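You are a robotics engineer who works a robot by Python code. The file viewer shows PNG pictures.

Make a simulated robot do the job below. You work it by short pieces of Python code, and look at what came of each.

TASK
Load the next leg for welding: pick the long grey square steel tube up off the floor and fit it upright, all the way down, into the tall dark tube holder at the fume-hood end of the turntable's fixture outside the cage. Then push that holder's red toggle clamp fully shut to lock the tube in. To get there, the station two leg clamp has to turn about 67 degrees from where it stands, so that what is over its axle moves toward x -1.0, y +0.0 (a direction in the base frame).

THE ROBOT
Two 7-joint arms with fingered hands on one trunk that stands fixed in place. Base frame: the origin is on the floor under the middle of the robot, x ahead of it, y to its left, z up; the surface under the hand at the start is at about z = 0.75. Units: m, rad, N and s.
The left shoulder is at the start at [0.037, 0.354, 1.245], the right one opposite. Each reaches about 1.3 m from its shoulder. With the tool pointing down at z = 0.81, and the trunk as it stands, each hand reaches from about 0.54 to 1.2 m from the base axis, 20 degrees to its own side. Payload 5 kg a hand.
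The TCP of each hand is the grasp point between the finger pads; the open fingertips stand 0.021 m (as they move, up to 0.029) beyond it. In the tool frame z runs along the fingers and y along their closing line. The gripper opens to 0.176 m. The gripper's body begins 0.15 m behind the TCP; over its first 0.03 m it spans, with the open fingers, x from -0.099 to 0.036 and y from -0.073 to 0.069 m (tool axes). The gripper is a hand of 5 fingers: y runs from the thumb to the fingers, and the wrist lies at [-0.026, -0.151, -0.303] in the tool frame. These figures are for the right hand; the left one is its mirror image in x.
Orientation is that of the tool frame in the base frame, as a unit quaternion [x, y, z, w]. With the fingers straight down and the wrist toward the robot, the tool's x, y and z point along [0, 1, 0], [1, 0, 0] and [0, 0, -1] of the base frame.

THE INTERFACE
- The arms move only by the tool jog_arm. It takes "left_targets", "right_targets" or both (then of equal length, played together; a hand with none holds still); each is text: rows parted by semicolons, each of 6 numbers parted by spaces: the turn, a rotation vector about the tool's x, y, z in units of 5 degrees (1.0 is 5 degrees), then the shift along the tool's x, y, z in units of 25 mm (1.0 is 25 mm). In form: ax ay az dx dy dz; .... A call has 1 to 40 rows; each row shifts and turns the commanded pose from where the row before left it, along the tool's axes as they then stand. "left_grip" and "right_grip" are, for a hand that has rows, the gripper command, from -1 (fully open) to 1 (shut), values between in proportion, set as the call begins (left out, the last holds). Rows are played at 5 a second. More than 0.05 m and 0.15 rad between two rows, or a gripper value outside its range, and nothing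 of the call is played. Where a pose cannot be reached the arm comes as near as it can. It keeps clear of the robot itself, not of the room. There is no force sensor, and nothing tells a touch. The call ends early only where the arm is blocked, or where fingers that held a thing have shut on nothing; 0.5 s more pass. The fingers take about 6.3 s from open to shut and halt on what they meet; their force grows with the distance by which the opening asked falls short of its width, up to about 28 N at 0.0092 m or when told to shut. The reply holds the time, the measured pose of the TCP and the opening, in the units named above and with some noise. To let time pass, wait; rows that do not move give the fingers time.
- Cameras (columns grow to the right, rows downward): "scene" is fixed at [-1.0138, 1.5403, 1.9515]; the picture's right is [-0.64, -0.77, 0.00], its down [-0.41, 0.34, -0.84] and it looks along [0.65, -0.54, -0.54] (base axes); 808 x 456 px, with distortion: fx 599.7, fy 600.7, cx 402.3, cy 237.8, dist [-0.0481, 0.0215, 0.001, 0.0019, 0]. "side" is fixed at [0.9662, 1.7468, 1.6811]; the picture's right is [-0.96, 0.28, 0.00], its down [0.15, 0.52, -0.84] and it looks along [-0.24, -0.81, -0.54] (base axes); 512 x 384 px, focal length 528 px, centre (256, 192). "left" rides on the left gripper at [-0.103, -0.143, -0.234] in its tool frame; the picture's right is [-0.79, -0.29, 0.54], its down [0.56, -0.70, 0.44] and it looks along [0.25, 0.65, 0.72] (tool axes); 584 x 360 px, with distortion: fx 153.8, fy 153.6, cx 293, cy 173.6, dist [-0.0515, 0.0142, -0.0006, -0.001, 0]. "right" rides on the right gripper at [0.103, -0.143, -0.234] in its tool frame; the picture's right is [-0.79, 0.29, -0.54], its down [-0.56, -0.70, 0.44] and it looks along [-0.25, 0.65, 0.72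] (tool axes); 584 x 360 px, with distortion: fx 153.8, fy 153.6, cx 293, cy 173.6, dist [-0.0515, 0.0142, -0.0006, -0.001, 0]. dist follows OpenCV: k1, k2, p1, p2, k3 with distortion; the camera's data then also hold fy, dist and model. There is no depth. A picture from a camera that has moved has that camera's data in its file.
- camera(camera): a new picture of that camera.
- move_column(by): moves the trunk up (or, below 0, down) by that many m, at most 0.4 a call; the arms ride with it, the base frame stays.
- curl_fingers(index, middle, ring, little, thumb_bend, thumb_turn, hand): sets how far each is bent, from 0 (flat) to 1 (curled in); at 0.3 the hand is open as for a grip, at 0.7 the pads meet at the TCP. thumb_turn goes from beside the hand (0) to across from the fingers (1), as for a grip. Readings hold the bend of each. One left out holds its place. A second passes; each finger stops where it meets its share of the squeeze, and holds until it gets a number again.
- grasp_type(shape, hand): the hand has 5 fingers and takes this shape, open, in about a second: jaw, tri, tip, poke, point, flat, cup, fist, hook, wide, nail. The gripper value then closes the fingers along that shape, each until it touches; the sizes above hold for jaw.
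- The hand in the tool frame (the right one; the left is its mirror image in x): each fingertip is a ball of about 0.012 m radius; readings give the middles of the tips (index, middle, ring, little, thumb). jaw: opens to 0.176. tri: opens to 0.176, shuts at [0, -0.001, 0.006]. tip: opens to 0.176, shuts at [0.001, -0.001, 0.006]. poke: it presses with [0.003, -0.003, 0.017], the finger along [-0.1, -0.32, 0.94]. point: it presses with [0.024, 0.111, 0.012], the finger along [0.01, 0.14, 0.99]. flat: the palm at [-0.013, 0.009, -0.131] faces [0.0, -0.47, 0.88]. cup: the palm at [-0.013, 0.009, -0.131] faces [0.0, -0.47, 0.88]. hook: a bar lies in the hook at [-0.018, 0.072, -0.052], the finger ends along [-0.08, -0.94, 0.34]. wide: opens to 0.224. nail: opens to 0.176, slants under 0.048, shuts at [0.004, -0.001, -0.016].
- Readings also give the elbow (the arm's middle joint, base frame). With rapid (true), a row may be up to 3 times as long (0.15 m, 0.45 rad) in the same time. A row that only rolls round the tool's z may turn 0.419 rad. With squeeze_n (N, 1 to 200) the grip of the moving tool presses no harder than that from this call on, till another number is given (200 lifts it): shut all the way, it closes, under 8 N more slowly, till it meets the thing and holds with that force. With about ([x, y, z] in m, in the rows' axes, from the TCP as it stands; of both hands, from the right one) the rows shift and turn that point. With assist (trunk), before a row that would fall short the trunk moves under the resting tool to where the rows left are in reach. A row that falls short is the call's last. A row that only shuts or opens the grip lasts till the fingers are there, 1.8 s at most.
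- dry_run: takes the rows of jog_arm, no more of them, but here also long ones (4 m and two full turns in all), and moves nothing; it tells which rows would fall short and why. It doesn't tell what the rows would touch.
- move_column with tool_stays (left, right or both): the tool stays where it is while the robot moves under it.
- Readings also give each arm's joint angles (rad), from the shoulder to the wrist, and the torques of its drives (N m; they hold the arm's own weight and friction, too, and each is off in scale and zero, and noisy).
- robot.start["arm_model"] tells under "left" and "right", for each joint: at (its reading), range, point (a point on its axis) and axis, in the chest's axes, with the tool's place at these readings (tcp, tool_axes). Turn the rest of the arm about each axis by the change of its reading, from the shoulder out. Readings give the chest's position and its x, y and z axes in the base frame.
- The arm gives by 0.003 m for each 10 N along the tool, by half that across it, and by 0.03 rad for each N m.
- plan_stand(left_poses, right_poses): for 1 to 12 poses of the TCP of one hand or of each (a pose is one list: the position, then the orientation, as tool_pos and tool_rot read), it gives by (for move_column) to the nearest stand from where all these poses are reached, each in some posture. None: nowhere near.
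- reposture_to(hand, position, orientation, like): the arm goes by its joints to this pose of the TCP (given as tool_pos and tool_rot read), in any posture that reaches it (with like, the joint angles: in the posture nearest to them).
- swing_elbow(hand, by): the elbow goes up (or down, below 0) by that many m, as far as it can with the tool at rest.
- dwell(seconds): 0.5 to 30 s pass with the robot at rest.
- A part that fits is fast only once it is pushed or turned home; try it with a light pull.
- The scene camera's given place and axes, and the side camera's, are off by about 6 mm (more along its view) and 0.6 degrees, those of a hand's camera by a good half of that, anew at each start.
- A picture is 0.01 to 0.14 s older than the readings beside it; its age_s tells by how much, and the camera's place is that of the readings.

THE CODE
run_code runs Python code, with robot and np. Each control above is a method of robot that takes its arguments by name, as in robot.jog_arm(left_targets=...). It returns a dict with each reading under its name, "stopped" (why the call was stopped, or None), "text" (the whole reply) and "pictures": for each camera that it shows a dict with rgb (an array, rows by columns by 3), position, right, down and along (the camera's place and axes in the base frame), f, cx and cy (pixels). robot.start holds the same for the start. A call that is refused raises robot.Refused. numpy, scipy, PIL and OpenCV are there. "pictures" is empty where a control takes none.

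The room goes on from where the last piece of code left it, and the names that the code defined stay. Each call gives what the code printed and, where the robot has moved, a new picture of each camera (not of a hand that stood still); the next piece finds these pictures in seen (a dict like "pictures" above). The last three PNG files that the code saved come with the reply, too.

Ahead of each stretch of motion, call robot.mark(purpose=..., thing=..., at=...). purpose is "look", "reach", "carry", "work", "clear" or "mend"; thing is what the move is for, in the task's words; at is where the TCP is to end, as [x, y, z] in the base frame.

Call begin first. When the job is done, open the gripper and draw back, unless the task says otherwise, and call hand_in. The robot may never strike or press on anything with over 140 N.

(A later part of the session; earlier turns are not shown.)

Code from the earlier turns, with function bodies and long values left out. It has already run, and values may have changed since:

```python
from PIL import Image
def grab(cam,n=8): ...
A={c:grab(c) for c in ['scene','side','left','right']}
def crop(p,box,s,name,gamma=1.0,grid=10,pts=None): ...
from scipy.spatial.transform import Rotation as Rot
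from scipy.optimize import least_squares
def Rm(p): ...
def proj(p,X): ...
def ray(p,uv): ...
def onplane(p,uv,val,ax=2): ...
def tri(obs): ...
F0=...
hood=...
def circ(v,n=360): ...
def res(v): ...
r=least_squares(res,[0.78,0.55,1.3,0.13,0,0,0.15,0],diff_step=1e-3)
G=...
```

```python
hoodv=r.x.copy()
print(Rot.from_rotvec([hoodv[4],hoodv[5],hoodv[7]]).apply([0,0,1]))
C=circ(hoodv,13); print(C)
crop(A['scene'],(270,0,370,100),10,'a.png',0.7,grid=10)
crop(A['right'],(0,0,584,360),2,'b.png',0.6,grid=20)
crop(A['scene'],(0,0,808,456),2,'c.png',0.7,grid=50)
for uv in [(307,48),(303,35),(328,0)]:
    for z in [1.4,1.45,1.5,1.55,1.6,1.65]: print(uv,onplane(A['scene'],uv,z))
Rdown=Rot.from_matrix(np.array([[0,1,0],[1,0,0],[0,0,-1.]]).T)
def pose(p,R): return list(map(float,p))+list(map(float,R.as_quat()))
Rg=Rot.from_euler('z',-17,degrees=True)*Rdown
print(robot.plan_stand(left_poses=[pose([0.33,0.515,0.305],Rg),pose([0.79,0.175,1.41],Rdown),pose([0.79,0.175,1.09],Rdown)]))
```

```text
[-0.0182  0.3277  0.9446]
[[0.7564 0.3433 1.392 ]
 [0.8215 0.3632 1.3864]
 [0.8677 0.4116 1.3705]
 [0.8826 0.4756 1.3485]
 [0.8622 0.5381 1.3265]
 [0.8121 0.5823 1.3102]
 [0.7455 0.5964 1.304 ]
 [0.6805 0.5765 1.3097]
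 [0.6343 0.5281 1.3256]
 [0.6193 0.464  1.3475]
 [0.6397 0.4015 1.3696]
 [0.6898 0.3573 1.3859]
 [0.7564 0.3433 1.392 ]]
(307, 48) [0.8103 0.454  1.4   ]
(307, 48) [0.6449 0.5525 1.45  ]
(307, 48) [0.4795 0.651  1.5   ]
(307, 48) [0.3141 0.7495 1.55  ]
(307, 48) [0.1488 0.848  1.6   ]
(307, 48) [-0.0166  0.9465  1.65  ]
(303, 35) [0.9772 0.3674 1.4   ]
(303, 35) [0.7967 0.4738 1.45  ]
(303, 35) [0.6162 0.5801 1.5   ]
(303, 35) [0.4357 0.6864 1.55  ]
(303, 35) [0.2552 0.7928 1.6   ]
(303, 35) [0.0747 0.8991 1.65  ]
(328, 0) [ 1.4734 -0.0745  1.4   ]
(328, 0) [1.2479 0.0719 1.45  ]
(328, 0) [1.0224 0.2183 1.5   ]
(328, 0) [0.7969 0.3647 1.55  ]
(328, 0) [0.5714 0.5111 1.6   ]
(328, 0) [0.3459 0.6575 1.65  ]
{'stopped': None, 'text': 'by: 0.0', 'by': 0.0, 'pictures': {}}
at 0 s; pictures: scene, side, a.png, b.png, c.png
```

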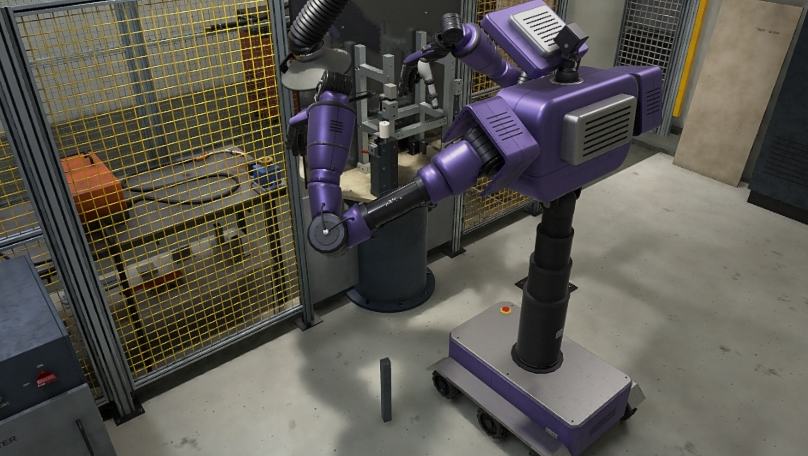

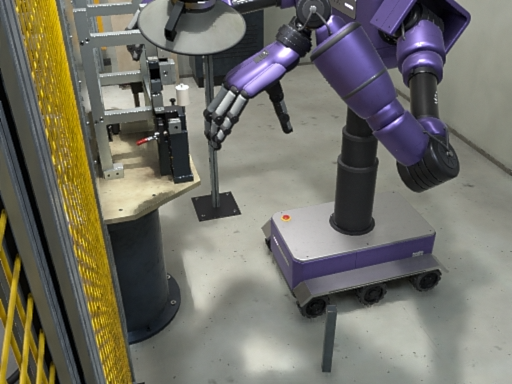

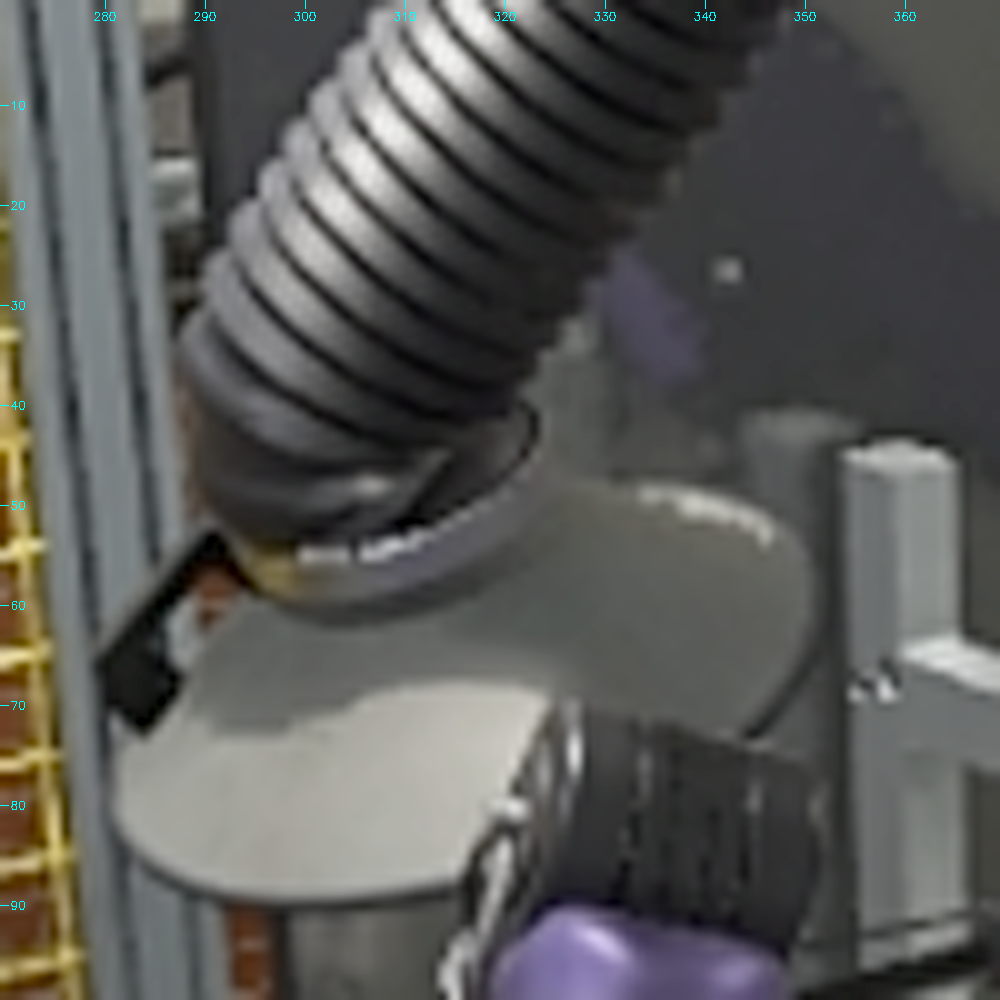

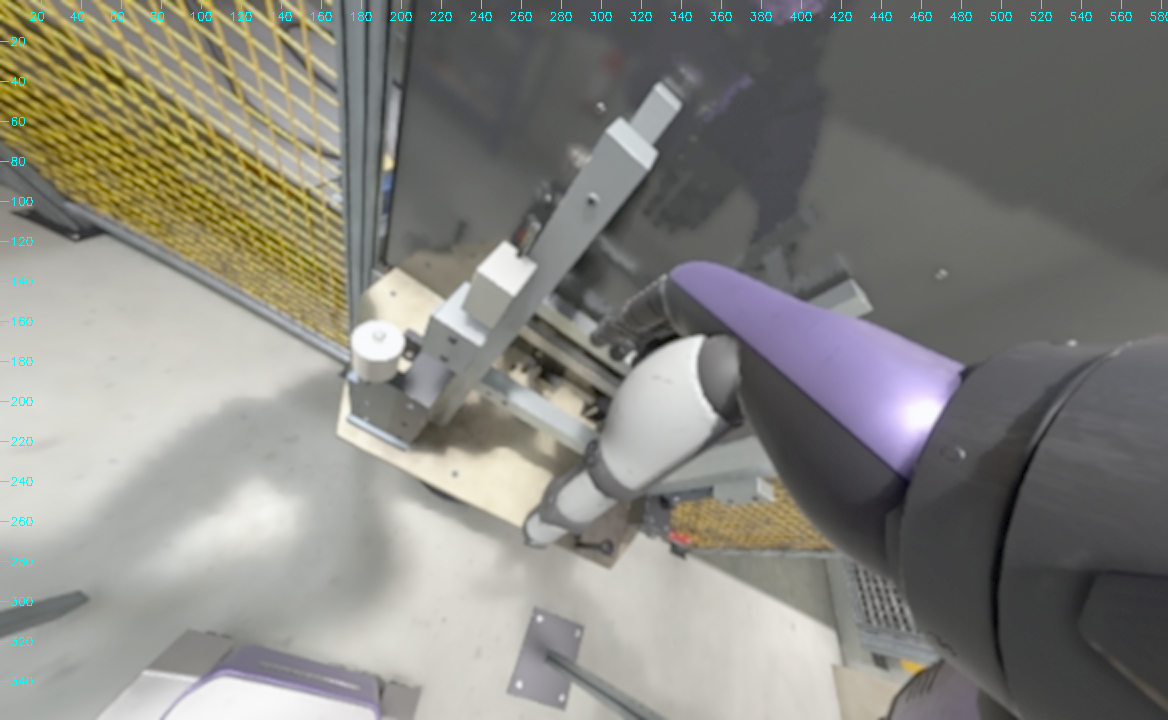

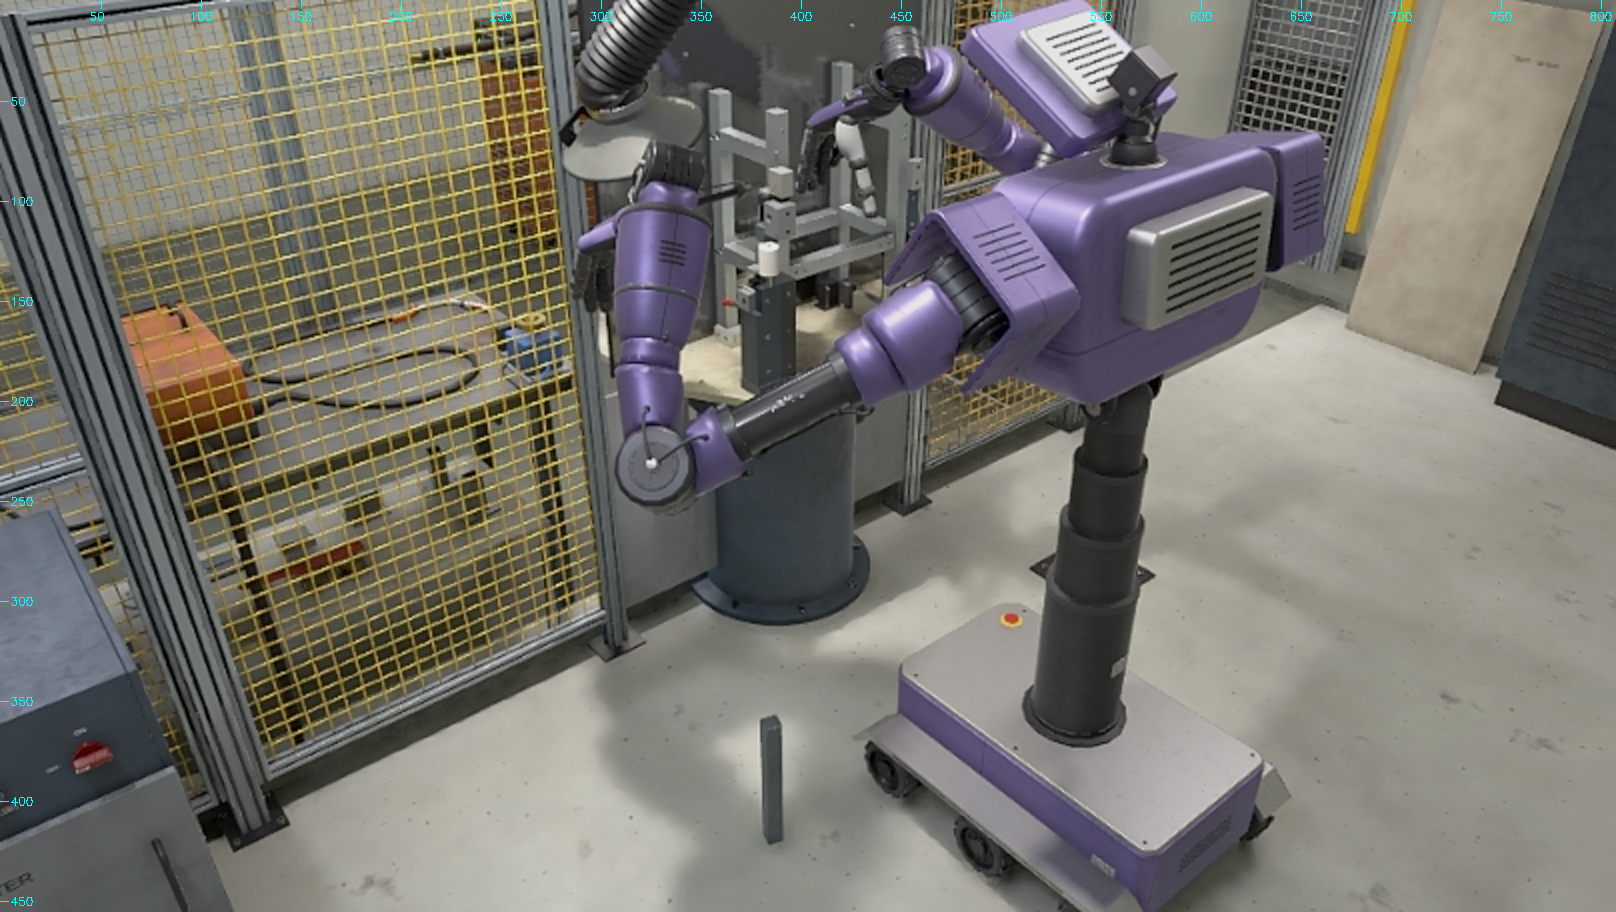

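```python
from scipy.spatial.transform import Slerp
from scipy.interpolate import CubicSpline, PchipInterpolator
S=robot.start
cmd={h:(np.array(S[h+'_tool_pos']),Rot.from_quat(S[h+'_tool_rot'])) for h in ['left','right']}
def rows_from(p,R,poses):
    out=[]
    for q,Q in poses:
        d=R.inv().apply(np.array(q)-p)/0.025
        a=(R.inv()*Q).as_rotvec()/np.radians(5)
        out.append(' '.join('%.5f'%v for v in list(a)+list(d)))
        p,R=np.array(q,float),Q
    return '; '.join(out)
def FK(h,q,st=None):
    st=st or S
    m=S['arm_model'][h]; pts=np.array(m['point']+[m['tcp']]); ax=np.array(m['axis']); T=np.array(m['tool_axes'])
    for i in range(7):
        Ri=Rot.from_rotvec(ax[i]/np.linalg.norm(ax[i])*(q[i]-m['at'][i]))
        pts[i+1:]=Ri.apply(pts[i+1:]-pts[i])+pts[i]
        if i<6: ax[i+1:]=Ri.apply(ax[i+1:])
        T=Ri.apply(T)
    Cx=np.array(st['chest axes']); c=np.array(st['chest position'])
    return pts@Cx+c, ax@Cx, T@Cx
for h in cmd: print(FK(h,S[h+'_joint angles'])[0],S[h+'_elbow'])
def Rth(th,yaw=0): return Rot.from_euler('z',yaw,degrees=True)*Rot.from_euler('x',-th,degrees=True)*Rdown
print(Rth(90).as_matrix())
p,R=cmd['left']
d=robot.dry_run(left_targets=rows_from(p,R,[([0.4,0.52,0.7],Rg),([0.33,0.515,0.42],Rg),([0.33,0.515,0.305],Rg),([0.4,0.45,0.7],Rg),([0.55,0.2,1.3],Rdown),([0.79,0.172,1.3],Rdown),([0.79,0.172,1.09],Rdown)]))
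print(d)
d=robot.dry_run(left_targets=rows_from(p,R,[([0.5,0.4,1.0],Rth(60)),([0.6,0.25,1.25],Rth(113)),([0.79,0.172,1.3],Rth(113)),([0.79,0.172,1.09],Rth(113))]))
print(d)
print(robot.plan_stand(left_poses=[pose([0.33,0.515,0.30],Rth(113,73))]))
print(robot.plan_stand(left_poses=[pose([0.33,0.515,0.30],Rth(113,73)),pose([0.79,0.172,1.3],Rth(113)),pose([0.79,0.172,1.09],Rth(113))]))
print(onplane(A['side'],(216,206),0))
```

```text
[[0.038  0.2693 1.2446]
 [0.038  0.355  1.2446]
 [0.0845 0.4799 1.1763]
 [0.2228 0.772  1.0383]
 [0.3166 0.7243 1.1479]
 [0.4585 0.5705 1.3811]
 [0.4921 0.5706 1.3377]
 [0.6131 0.5446 1.0804]] [0.2207, 0.7699, 1.0395]
[[ 0.0377 -0.2675  1.2446]
 [ 0.0377 -0.3532  1.2446]
 [ 0.1823 -0.3752  1.2126]
 [ 0.5289 -0.3982  1.1595]
 [ 0.5747 -0.2827  1.2469]
 [ 0.5942 -0.0371  1.4406]
 [ 0.6278 -0.0373  1.397 ]
 [ 0.749  -0.0115  1.1399]] [0.5299, -0.4004, 1.1592]
[[ 0.  1.  0.]
 [ 0.  0. -1.]
 [-1.  0. -0.]]
{'stopped': None, 'text': 'left hand would fall short: row 5, 6, 7 (row 5: joint 4 at its end (1 is at the shoulder); short by 0.666 m and 0.297 rad; another posture of the arm reaches the last pose; with assist the robot looks for a place from which the rows are in reach)\nleft fingertips at the last pose, as now bent (base frame): [[0.888, 0.162, 1.083], [0.888, 0.192, 1.082], [0.889, 0.221, 1.089], [0.886, 0.248, 1.121], [0.687, 0.172, 1.085]]', 'left hand would fall short': 'row 5, 6, 7 (row 5: joint 4 at its end (1 is at the shoulder); short by 0.666 m and 0.297 rad; another posture of the arm reaches the last pose; with assist the robot looks for a place from which the rows are in reach)', 'left fingertips at the last pose, as now bent (base frame)': [[0.888, 0.162, 1.083], [0.888, 0.192, 1.082], [0.889, 0.221, 1.089], [0.886, 0.248, 1.121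], [0.687, 0.172, 1.085]], 'pictures': {}}
{'stopped': None, 'text': 'every row is in reach\nleft fingertips at the last pose, as now bent (base frame): [[0.889, 0.171, 1.101], [0.889, 0.159, 1.074], [0.89, 0.154, 1.044], [0.886, 0.173, 1.007], [0.688, 0.169, 1.09]]', 'every row is in reach': '', 'left fingertips at the last pose, as now bent (base frame)': [[0.889, 0.171, 1.101], [0.889, 0.159, 1.074], [0.89, 0.154, 1.044], [0.886, 0.173, 1.007], [0.688, 0.169, 1.09]], 'pictures': {}}
{'stopped': None, 'text': 'by: -0.4', 'by': -0.4, 'pictures': {}}
{'stopped': None, 'text': 'by: -0.4', 'by': -0.4, 'pictures': {}}
[ 0.492  -0.6961  0.    ]
at 0 s; pictures: scene, side
```

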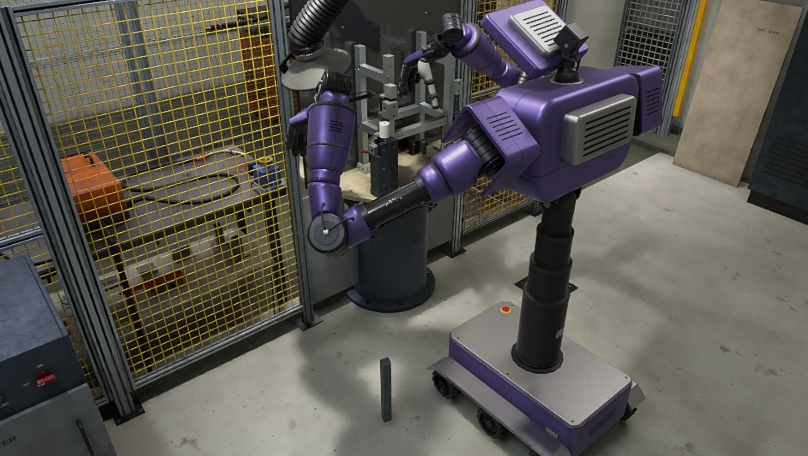

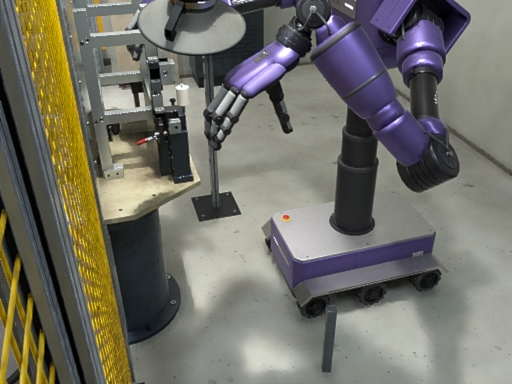

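```python
def tips(st,h): return Rot.from_quat(st[h+'_tool_rot']).apply(st[h+'_fingertips'])+st[h+'_tool_pos']
TL,TR=tips(S,'left'),tips(S,'right')
c1=crop(A['side'],(195,105,300,160),10,'a.png',0.6,pts=proj(A['side'],TL))
c2=crop(A['scene'],(385,65,490,120),10,'a.png',0.6,pts=proj(A['scene'],TR))
Image.fromarray(np.vstack([c1,c2])).save('a.png')
c1=crop(A['left'],(250,150,335,285),7,'b.png',0.6,pts=proj(A['left'],TL))
c2=crop(A['right'],(250,150,335,285),7,'b.png',0.6,pts=proj(A['right'],TR))
Image.fromarray(np.hstack([c1,c2])).save('b.png')
c1=crop(A['side'],(115,15,165,65),10,'c.png',0.6,pts=proj(A['side'],TR))
c2=crop(A['scene'],(275,115,325,165),10,'c.png',0.6,pts=proj(A['scene'],TL))
Image.fromarray(np.hstack([c1,c2])).save('c.png')
print(robot.camera(camera='left').keys())
for h in ['left','right']:
    R=Rot.from_quat(S[h+'_tool_rot']); print(R.inv().apply(A[h]['position']-S[h+'_tool_pos']),R.inv().apply(Rm(A[h]).T))
```

```text
dict_keys(['stopped', 'text', 'taken', 'pictures'])
[-0.1027 -0.1426 -0.236 ] [[-0.7886 -0.2895  0.5424]
 [ 0.5597 -0.7033  0.4384]
 [ 0.2546  0.6493  0.7167]]
[ 0.102  -0.1432 -0.2325] [[-0.7902  0.2882 -0.5409]
 [-0.5585 -0.702   0.4419]
 [-0.2524  0.6513  0.7157]]
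at 0 s; pictures: a.png, b.png, c.png
```

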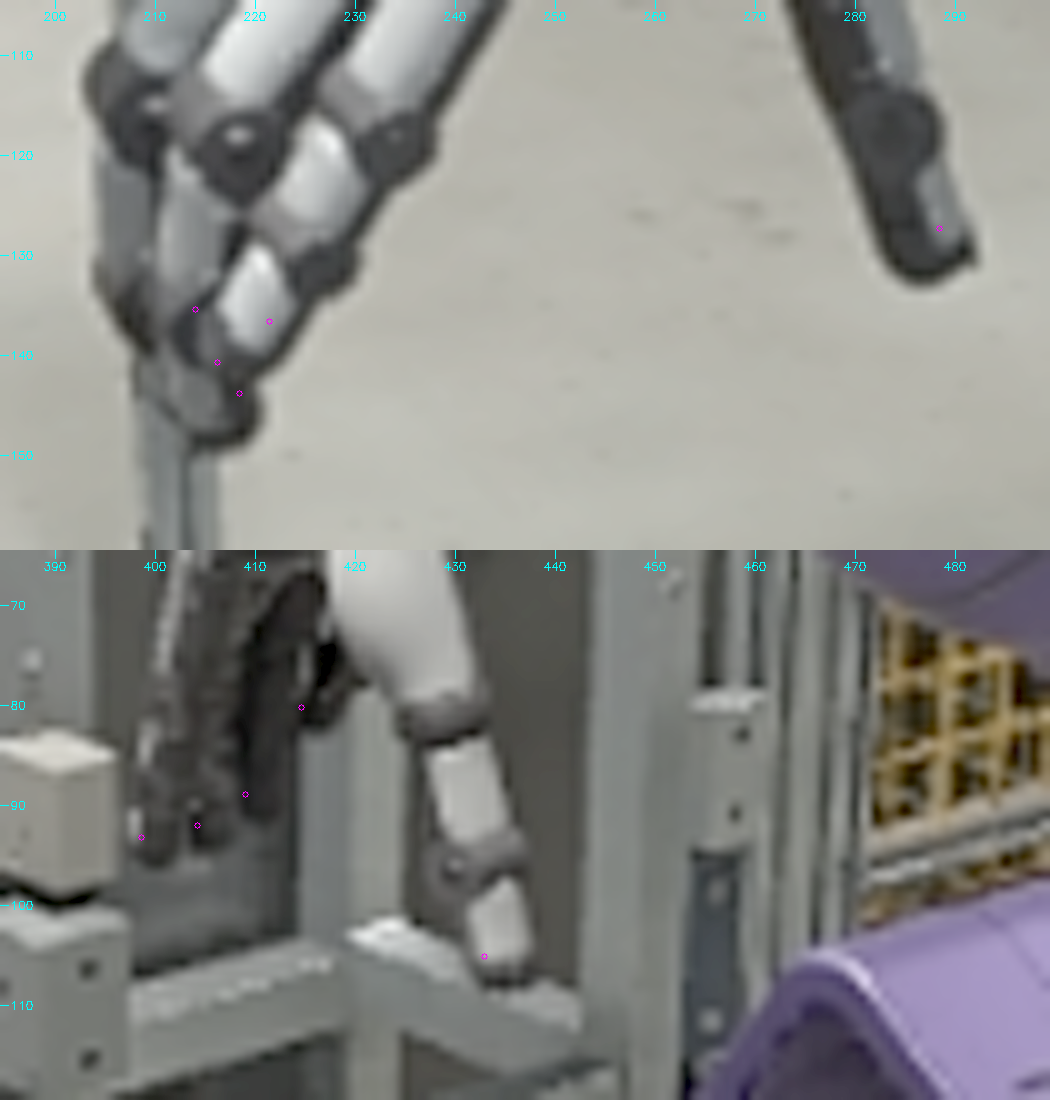

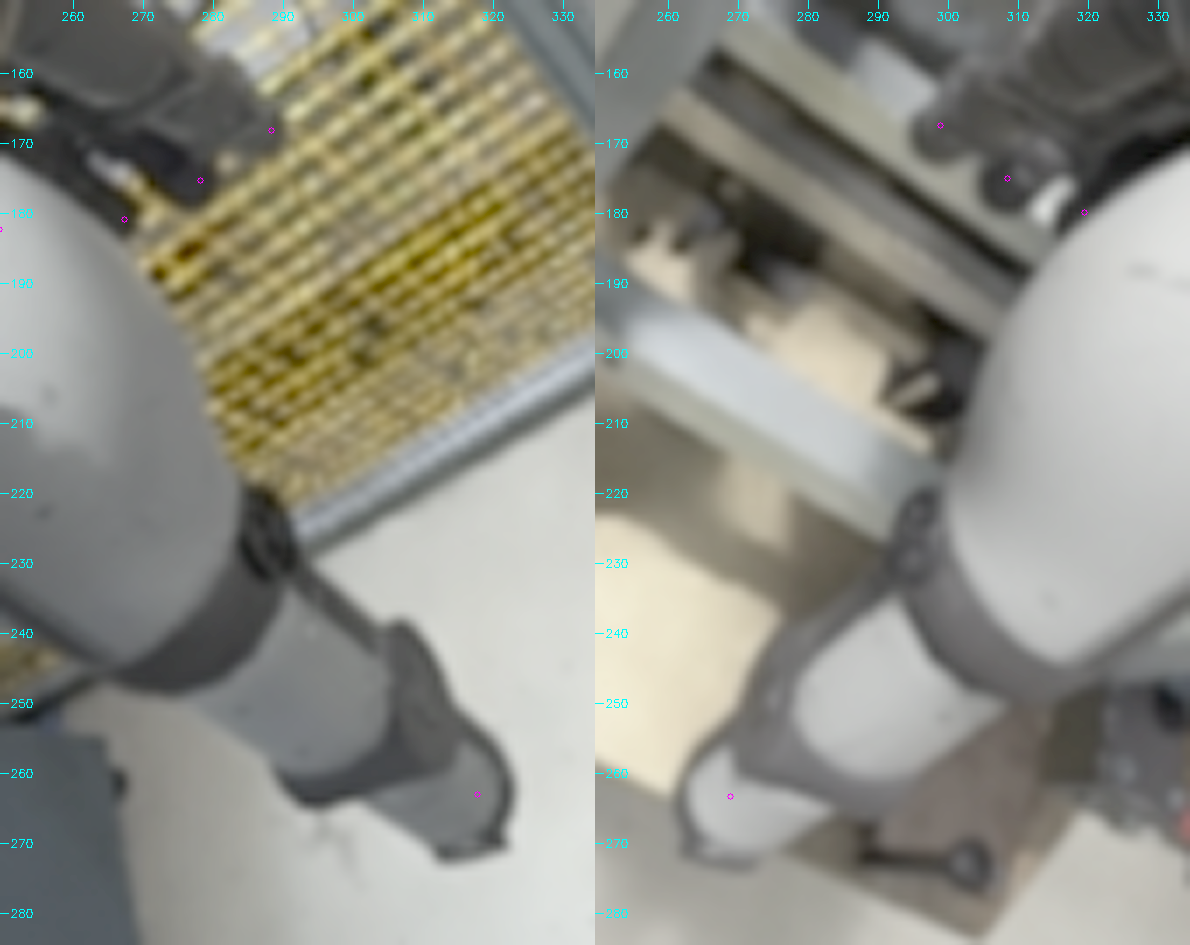

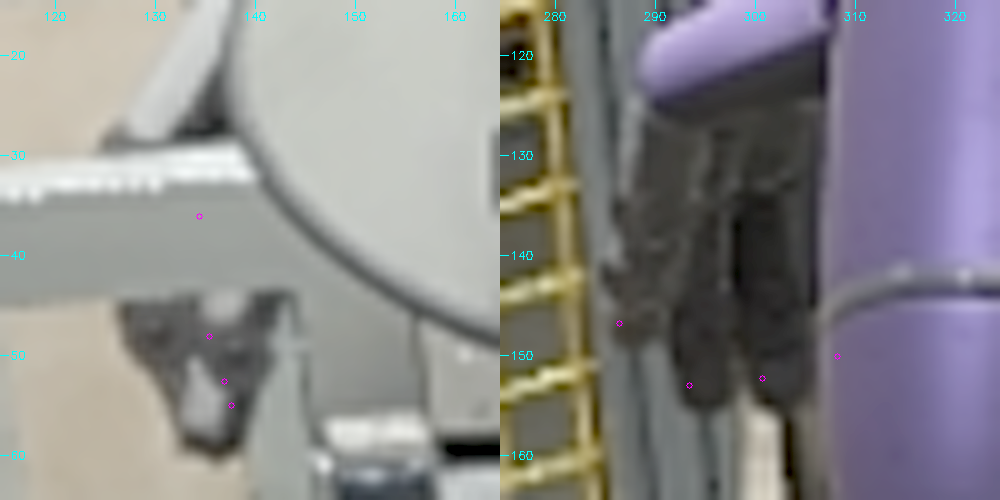

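```python
off={h:np.array(S[h+'_tool_pos'])-FK(h,S[h+'_joint angles'])[0][-1] for h in cmd}
offT={h:Rdown.inv().apply(off[h]) for h in cmd}
def stand(dz): 
    return {'chest axes':S['chest axes'],'chest position':np.array(S['chest position'])+[0,0,dz]}
def swivel(P):
    s,e,w=P[1],P[3],P[5]; u=(w-s)/np.linalg.norm(w-s); d=np.array([0,0,-1.]); d-=u*(d@u); d/=np.linalg.norm(d); o=np.cross(u,d)
    v=e-s; return np.degrees(np.arctan2(v@o,v@d))
def IK(h,p,R,q0,st,sw=None):
    rg=np.array(S['arm_model'][h]['range']); rg=rg+[-0.04,0.04]
    def f(q):
        P,ax,T=FK(h,q,st); Rr=Rot.from_matrix(T.T)
        e=[*(P[-1]+Rr.apply(offT[h])-p)*10,*((Rr*R.inv()).as_rotvec()*3)]
        if sw is not None: e.append((swivel(P)-sw)*0.02)
        else: e+=list(0.003*(q-q0))
        return e
    r=least_squares(f,np.clip(q0,rg[:,0]+1e-3,rg[:,1]-1e-3),bounds=(rg[:,0],rg[:,1]),max_nfev=60)
    return r.x,np.linalg.norm(r.fun[:6])+ (abs(r.fun[6]) if sw is not None else 0)
rim=circ(hoodv,90)
hose=np.array([0.75,0.5,1.463])+np.linspace(0,0.8,40)[:,None]*np.array([-0.37,-0.43,0.82])
def clear(P):
    fa=P[3]+np.linspace(0,1,25)[:,None]*(P[5]-P[3])
    return [np.linalg.norm(fa[:,None]-o[None],axis=2).min() for o in (rim,hose)]
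q0=np.array(S['left_joint angles']); print(swivel(FK('left',q0)[0]),clear(FK('left',q0)[0]))
for dz in [0,0.2,0.39]:
  for z in [1.30,1.09]:
    for sw in [0,20,40,60,80,100]:
        q,e=IK('left',np.array([0.79,0.17,z]),Rdown,q0,stand(dz),sw)
        P=FK('left',q,stand(dz))[0]
        if e<0.01: print(dz,z,sw,np.round(q,2),P[3],np.round(clear(P),3))
```

```text
44.04305756308707 [np.float64(0.18482327195636197), np.float64(0.3108965276657491)]
0 1.3 60 [ 1.71  0.39 -0.87  1.64  1.02 -2.    0.93] [0.5072 0.5199 1.3018] [0.089 0.184]
0 1.3 80 [ 1.95  0.52 -1.22  1.64  1.28 -1.76  1.04] [0.4644 0.5714 1.3927] [0.151 0.165]
0 1.3 100 [ 2.23  0.55 -1.61  1.64  1.52 -1.5   1.09] [0.4082 0.5866 1.4894] [0.219 0.157]
0 1.09 60 [ 1.39  0.48 -0.92  1.88  0.85 -1.87  1.01] [0.4849 0.5613 1.1534] [0.114 0.288]
0 1.09 80 [ 1.67  0.61 -1.29  1.88  1.07 -1.63  1.18] [0.4676 0.6108 1.2686] [0.087 0.258]
0 1.09 100 [ 2.    0.63 -1.7   1.88  1.26 -1.36  1.3 ] [0.4373 0.619  1.3912] [0.1   0.237]
0.2 1.3 60 [ 1.4   0.48 -0.91  1.87  0.86 -1.88  1.01] [0.4869 0.5598 1.3601] [0.123 0.169]
0.2 1.3 80 [ 1.68  0.6  -1.28  1.87  1.08 -1.64  1.18] [0.468  0.6096 1.4744] [0.195 0.143]
0.2 1.3 100 [ 2.01  0.63 -1.69  1.87  1.27 -1.37  1.29] [0.4359 0.6183 1.5962] [0.251 0.127]
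0.2 1.09 0 [ 0.64 -0.14 -0.22  1.93 -0.17 -1.88  0.16] [0.3347 0.2749 1.0495] [0.174 0.309]
0.2 1.09 20 [ 0.73  0.12 -0.43  1.93  0.12 -1.89  0.47] [0.3694 0.3973 1.0718] [0.167 0.309]
0.2 1.09 40 [ 0.88  0.35 -0.68  1.93  0.39 -1.81  0.77] [0.403  0.5041 1.1362] [0.145 0.307]
0.2 1.09 60 [ 1.1   0.53 -1.    1.93  0.62 -1.67  1.03] [0.4316 0.5824 1.2349] [0.11  0.279]
0.2 1.09 80 [ 1.41  0.64 -1.38  1.93  0.8  -1.48  1.26] [0.4515 0.6228 1.356 ] [0.09 0.24]
0.2 1.09 100 [ 1.75  0.63 -1.8   1.93  0.95 -1.25  1.45] [0.4605 0.6204 1.4848] [0.108 0.204]
0.39 1.3 0 [ 0.67 -0.15 -0.22  1.93 -0.17 -1.91  0.16] [0.3466 0.2717 1.2493] [0.228 0.201]
0.39 1.3 20 [ 0.76  0.11 -0.43  1.93  0.13 -1.92  0.47] [0.3806 0.3945 1.2718] [0.185 0.201]
0.39 1.3 40 [ 0.91  0.34 -0.68  1.93  0.4  -1.84  0.77] [0.4122 0.502  1.3364] [0.161 0.191]
0.39 1.3 60 [ 1.13  0.53 -0.99  1.93  0.64 -1.69  1.03] [0.4376 0.5812 1.4353] [0.184 0.161]
0.39 1.3 80 [ 1.44  0.64 -1.37  1.93  0.83 -1.49  1.25] [0.4538 0.6227 1.5568] [0.235 0.129]
0.39 1.3 100 [ 1.78  0.63 -1.79  1.93  0.98 -1.26  1.44] [0.4587 0.6214 1.686 ] [0.27  0.103]
0.39 1.09 0 [ 0.4  -0.09 -0.25  1.81 -0.16 -1.53  0.22] [0.2343 0.302  1.1771] [0.174 0.309]
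0.39 1.09 20 [ 0.5   0.16 -0.48  1.81  0.04 -1.54  0.5 ] [0.2732 0.4169 1.1971] [0.17  0.309]
0.39 1.09 40 [ 0.65  0.37 -0.75  1.81  0.23 -1.51  0.78] [0.3222 0.5139 1.2544] [0.151 0.301]
0.39 1.09 60 [ 0.89  0.53 -1.08  1.81  0.4  -1.42  1.06] [0.3754 0.5814 1.3423] [0.124 0.271]
0.39 1.09 80 [ 1.19  0.61 -1.48  1.81  0.55 -1.29  1.31] [0.4264 0.6112 1.4501] [0.113 0.228]
0.39 1.09 100 [ 1.5   0.58 -1.89  1.81  0.66 -1.12  1.56] [0.4691 0.5997 1.5648] [0.124 0.183]
at 0 s; pictures: none, as the robot has not moved
```

```python
print('knob',*tri([(A['side'],np.array((172.3,99.5))),(A['right'],np.array((303.3,273.3)))]))
print('bar hole',*tri([(A['scene'],np.array((402,134.8))),(A['right'],np.array((251.7,201))),(A['left'],np.array((461.8,44.3)))]))
print('blk2',*tri([(A['scene'],np.array((457,80))),(A['right'],np.array((383,245)))]))
def path(way,step=0.04,astep=0.12,ease=True,n=None):
    """way: list of (p,R) starting with the present commanded pose -> smooth poses"""
    Pw=np.array([w[0] for w in way],float); Rs=Rot.concatenate([w[1] for w in way])
    seg=np.array([max(np.linalg.norm(Pw[i+1]-Pw[i])/step,(Rs[i].inv()*Rs[i+1]).magnitude()/astep,1e-3) for i in range(len(way)-1)])
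    s=np.r_[0,np.cumsum(seg)]
    cs=PchipInterpolator(s,Pw); sl=Slerp(s,Rs)
    u=np.linspace(0,s[-1],1000); Pp=cs(u); Rr=sl(u)
    dl=np.maximum(np.linalg.norm(np.diff(Pp,axis=0),axis=1)/step,(Rr[:-1].inv()*Rr[1:]).magnitude()/astep)+1e-9
    L=np.r_[0,np.cumsum(dl)]
    if n is None: n=int(np.ceil(L[-1]+(2 if ease else 0)))
    w=np.ones(n)
    if ease:
        for i,k in enumerate([1/3,2/3]):
            if i<n: w[i]=min(w[i],k); w[-1-i]=min(w[-1-i],k)
    t=np.clip(np.interp(np.cumsum(w)/w.sum()*L[-1],L,u),0,s[-1])
    return [(cs(x),sl(x)) for x in t]
LOG=[]
def show(r,h):
    print('t',r.get('t'),'stopped',r['stopped'])
    for k in ['tool_pos','tool_rot','grip_width','bend','fingertips','joint angles','joint torques','elbow']:
        print(' ',k,r.get(h+'_'+k))
    print('  chest',r.get('chest position'),r.get('chest axes'))
    if h+'_joint angles' in r and 'chest axes' in r:
        P=FK(h,r[h+'_joint angles'],r)[0]; print('  swivel',swivel(P),'clear',clear(P),'fk err',np.array(r[h+'_tool_pos'])-P[-1])
def go(h,way,dry=False,grip=None,step=0.04,astep=0.12,ease=True,**kw):
    ps=path([cmd[h]]+way,step,astep,ease)
    a={h+'_targets':rows_from(*cmd[h],ps)}
    if dry:
        d=robot.dry_run(**a); print(len(ps),d['text']); return ps
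    if grip is not None: a[h+'_grip']=grip
    r=robot.jog_arm(**a,**kw); cmd[h]=(np.array(ps[-1][0]),ps[-1][1]); LOG.append(r); show(r,h)
    if r['stopped']: print(r['text'])
    return r
Rr=Rot.from_euler('y',22,degrees=True)*Rdown
camR=np.array([0.57,0.04,1.17]); pr=camR-Rr.apply([0.103,-0.143,-0.234]); print(pr)
wayR=[([0.65,-0.04,1.07],Rot.from_euler('y',6,degrees=True)*Rdown),(pr,Rr)]
ps=go('right',wayR,dry=True)
for p,R in ps: print(p,p+R.apply([0.0,0.127,-0.05]),p+R.apply([0.0,0.11,0.019]))
fake=dict(A['right']); fake['position']=camR
for k in ['right','down','along']: fake[k]=(Rr*Rdown.inv()).apply(A['right'][k])
print(proj(fake,[[0.79,0.17,0.983],[0.79,0.17,1.1],[0.9,0.175,0.95]]))
ps=go('left',[([0.46,0.53,0.75],Rot.from_euler('z',-9,degrees=True)*Rdown),([0.33,0.512,0.40],Rg)],dry=True)
```

```text
knob [ 0.7313 -0.2726  0.8427] [array([0.3, 0.1]), array([ 0.2, -0.2])]
bar hole [0.8137 0.0316 0.9654] [array([-1.7, -0.5]), array([ 0.6, -1.1]), array([1.5, 1.1])]
blk2 [ 0.8021 -0.2791  1.1393] [array([ 0.1, -0.1]), array([-0.1, -0. ])]
[ 0.6149 -0.063   0.8995]
10 every row is in reach
right fingertips at the last pose, as now bent (base frame): [[0.704, -0.052, 0.857], [0.704, -0.082, 0.856], [0.708, -0.111, 0.862], [0.717, -0.138, 0.893], [0.519, -0.063, 0.934]]
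[ 0.7517 -0.0143  1.1274] [ 0.8791 -0.0145  1.1763] [ 0.8615 -0.0144  1.1075]
[ 0.7272 -0.0196  1.1203] [ 0.8555 -0.0198  1.167 ] [ 0.8367 -0.0198  1.0984]
[ 0.692  -0.0276  1.1055] [ 0.8215 -0.0277  1.1486] [ 0.8008 -0.0277  1.0806]
[ 0.6607 -0.0359  1.0837] [ 0.7916 -0.036   1.1226] [ 0.7687 -0.036   1.0553]
[ 0.6411 -0.0444  1.0514] [ 0.7741 -0.0444  1.082 ] [ 0.7471 -0.0444  1.0163]
[ 0.6289 -0.051   1.0149] [ 0.7637 -0.051   1.0362] [ 0.7322 -0.051   0.9725]
[ 0.6209 -0.0561  0.977 ] [ 0.7568 -0.0561  0.9901] [ 0.7215 -0.0561  0.9285]
[ 0.6164 -0.06    0.9384] [ 0.7528 -0.06    0.9441] [ 0.7141 -0.06    0.8844]
[ 0.6151 -0.0621  0.9125] [ 0.7516 -0.0621  0.9135] [ 0.7109 -0.0621  0.8552]
[ 0.6149 -0.063   0.8995] [ 0.7514 -0.063   0.8983] [ 0.7098 -0.063   0.8406]
[[ 241.4118   16.0656]
 [ 246.2902 -234.1615]
 [ 272.1313    6.7207]]
21 every row is in reach
left fingertips at the last pose, as now bent (base frame): [[0.42, 0.475, 0.394], [0.429, 0.504, 0.393], [0.439, 0.531, 0.4], [0.444, 0.558, 0.432], [0.231, 0.544, 0.396]]
at 0 s; pictures: scene, side
```

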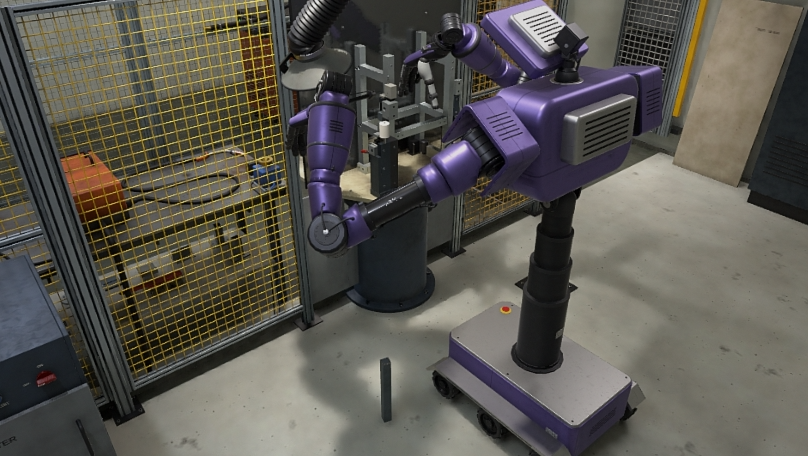

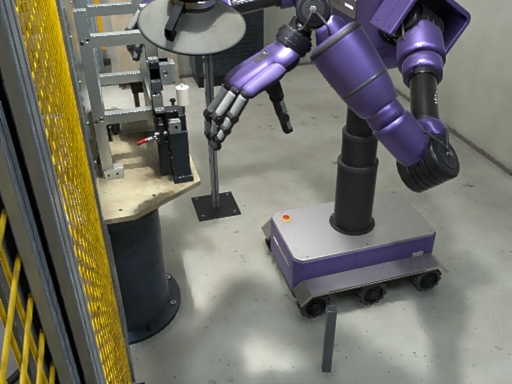

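```python
def fakecam(h,p,R):
    f=dict(A[h]); f['position']=p+R.apply([0.103 if h=='right' else -0.103,-0.143,-0.234])
    for k in ['right','down','along']: f[k]=(R*Rdown.inv()).apply(A[h][k])
    return f
for pit,camR in [(0,(0.495,0.05,1.17)),(0,(0.495,0.05,1.12)),(0,(0.495,0.0,1.17)),(8,(0.52,0.04,1.2)),(8,(0.52,0.04,1.16)),(14,(0.54,0.04,1.22)),(0,(0.56,0.03,1.28)),(0,(0.621,0.09,1.363))]:
    Rr=Rot.from_euler('y',pit,degrees=True)*Rdown; pr=np.array(camR)-Rr.apply([0.103,-0.143,-0.234]); f=fakecam('right',pr,Rr)
    u=proj(f,[[0.79,0.17,0.983],[0.79,0.17,1.03],[0.80,0.17,0.983],[0.79,0.18,0.983],[0.752,0.176,1.07]])
    print(pit,camR,pr,(pr+Rr.apply([0,0.127,-0.05]))[0].round(3),u[0],u[1],u[4],'mm/px',(10/np.linalg.norm(u[2]-u[0])).round(2),(10/np.linalg.norm(u[3]-u[0])).round(2))
```

```text
0 (0.495, 0.05, 1.17) [ 0.638 -0.053  0.936] 0.765 [236.2861  76.2294] [243.9009  52.6166] [235.6997  25.9811] mm/px 3.34 1.77
0 (0.495, 0.05, 1.12) [ 0.638 -0.053  0.886] 0.765 [244.4508  50.9168] [254.3125  20.3164] [247.2982 -22.7633] mm/px 3.39 1.54
0 (0.495, 0.0, 1.17) [ 0.638 -0.103  0.936] 0.765 [213.4794  58.1874] [218.3941  31.1481] [202.3068  -3.854 ] mm/px 2.93 1.65
8 (0.52, 0.04, 1.2) [ 0.629  -0.063   0.9484] 0.762 [233.9156  67.8289] [239.3626  43.322 ] [226.1378  17.5618] mm/px 2.86 1.71
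8 (0.52, 0.04, 1.16) [ 0.629  -0.063   0.9084] 0.762 [238.4558  47.4036] [245.3393  16.1206] [231.0428 -24.5726] mm/px 2.78 1.5
14 (0.54, 0.04, 1.22) [ 0.6221 -0.063   0.9584] 0.757 [235.7131  63.7259] [239.822  39.194] [223.9077  15.6746] mm/px 2.61 1.68
0 (0.56, 0.03, 1.28) [ 0.703 -0.073  1.046] 0.83 [198.3022 123.6364] [200.7127 107.4018] [184.008   96.2885] mm/px 2.62 1.95
0 (0.621, 0.09, 1.363) [ 0.764 -0.013  1.129] 0.891 [200.7695 175.4661] [202.9863 166.0878] [188.7167 167.7497] mm/px 2.5 2.21
at 0 s; pictures: none, as the robot has not moved
```

```python
pr=np.array([0.633,-0.083,0.956])
wayR=[([0.655,-0.05,1.06],Rdown),(pr,Rdown)]
ps=go('right',wayR,dry=True)
for p,R in ps: print(p)
robot.mark(purpose='clear',thing='tube holder',at=pr.tolist())
r=go('right',wayR)
B={c:grab(c) for c in ['scene','side','left','right']}
SB=r
crop(B['right'],(190,10,290,130),9,'a.png',0.6)
```

```text
9 every row is in reach
right fingertips at the last pose, as now bent (base frame): [[0.732, -0.072, 0.951], [0.732, -0.102, 0.95], [0.733, -0.131, 0.957], [0.73, -0.158, 0.989], [0.531, -0.083, 0.952]]
[ 0.7529 -0.0144  1.1271]
[ 0.731  -0.02    1.1195]
[ 0.6998 -0.0292  1.1042]
[ 0.6724 -0.0394  1.0836]
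[ 0.6533 -0.0516  1.0562]
[ 0.6421 -0.0632  1.0241]
[ 0.6353 -0.0734  0.9905]
[ 0.6333 -0.0799  0.9675]
[ 0.633 -0.083  0.956]
t 3.0 stopped None
  tool_pos [0.6323, -0.0831, 0.9556]
  tool_rot [0.708, 0.707, 0.0, 0.0]
  grip_width 0.1757
  bend [0.3, 0.3, 0.3, 0.3, 0.3, 0.97]
  fingertips [[0.0105, 0.1, 0.0062], [-0.0191, 0.0994, 0.0073], [-0.0471, 0.1012, 0.0003], [-0.0749, 0.098, -0.0321], [0.0001, -0.1014, 0.0046]]
  joint angles [1.503, 0.504, -1.384, 2.225, 0.878, -1.787, 1.576]
  joint torques [47.14, -3.86, 25.95, 2.47, -5.08, 0.28, 1.16]
  elbow [0.4863, -0.5637, 1.1913]
  chest [0.0357, 0.001, 1.2448] [[0.9966, -0.0003, -0.0825], [0.0003, 1.0, -0.0001], [0.0825, 0.0001, 0.9966]]
  swivel -80.61756761440637 clear [np.float64(0.5311023763648453), np.float64(0.6694103283590834)] fk err [ 0.014  -0.0017 -0.0093]
at 3 s; pictures: scene, right, side, a.png
```

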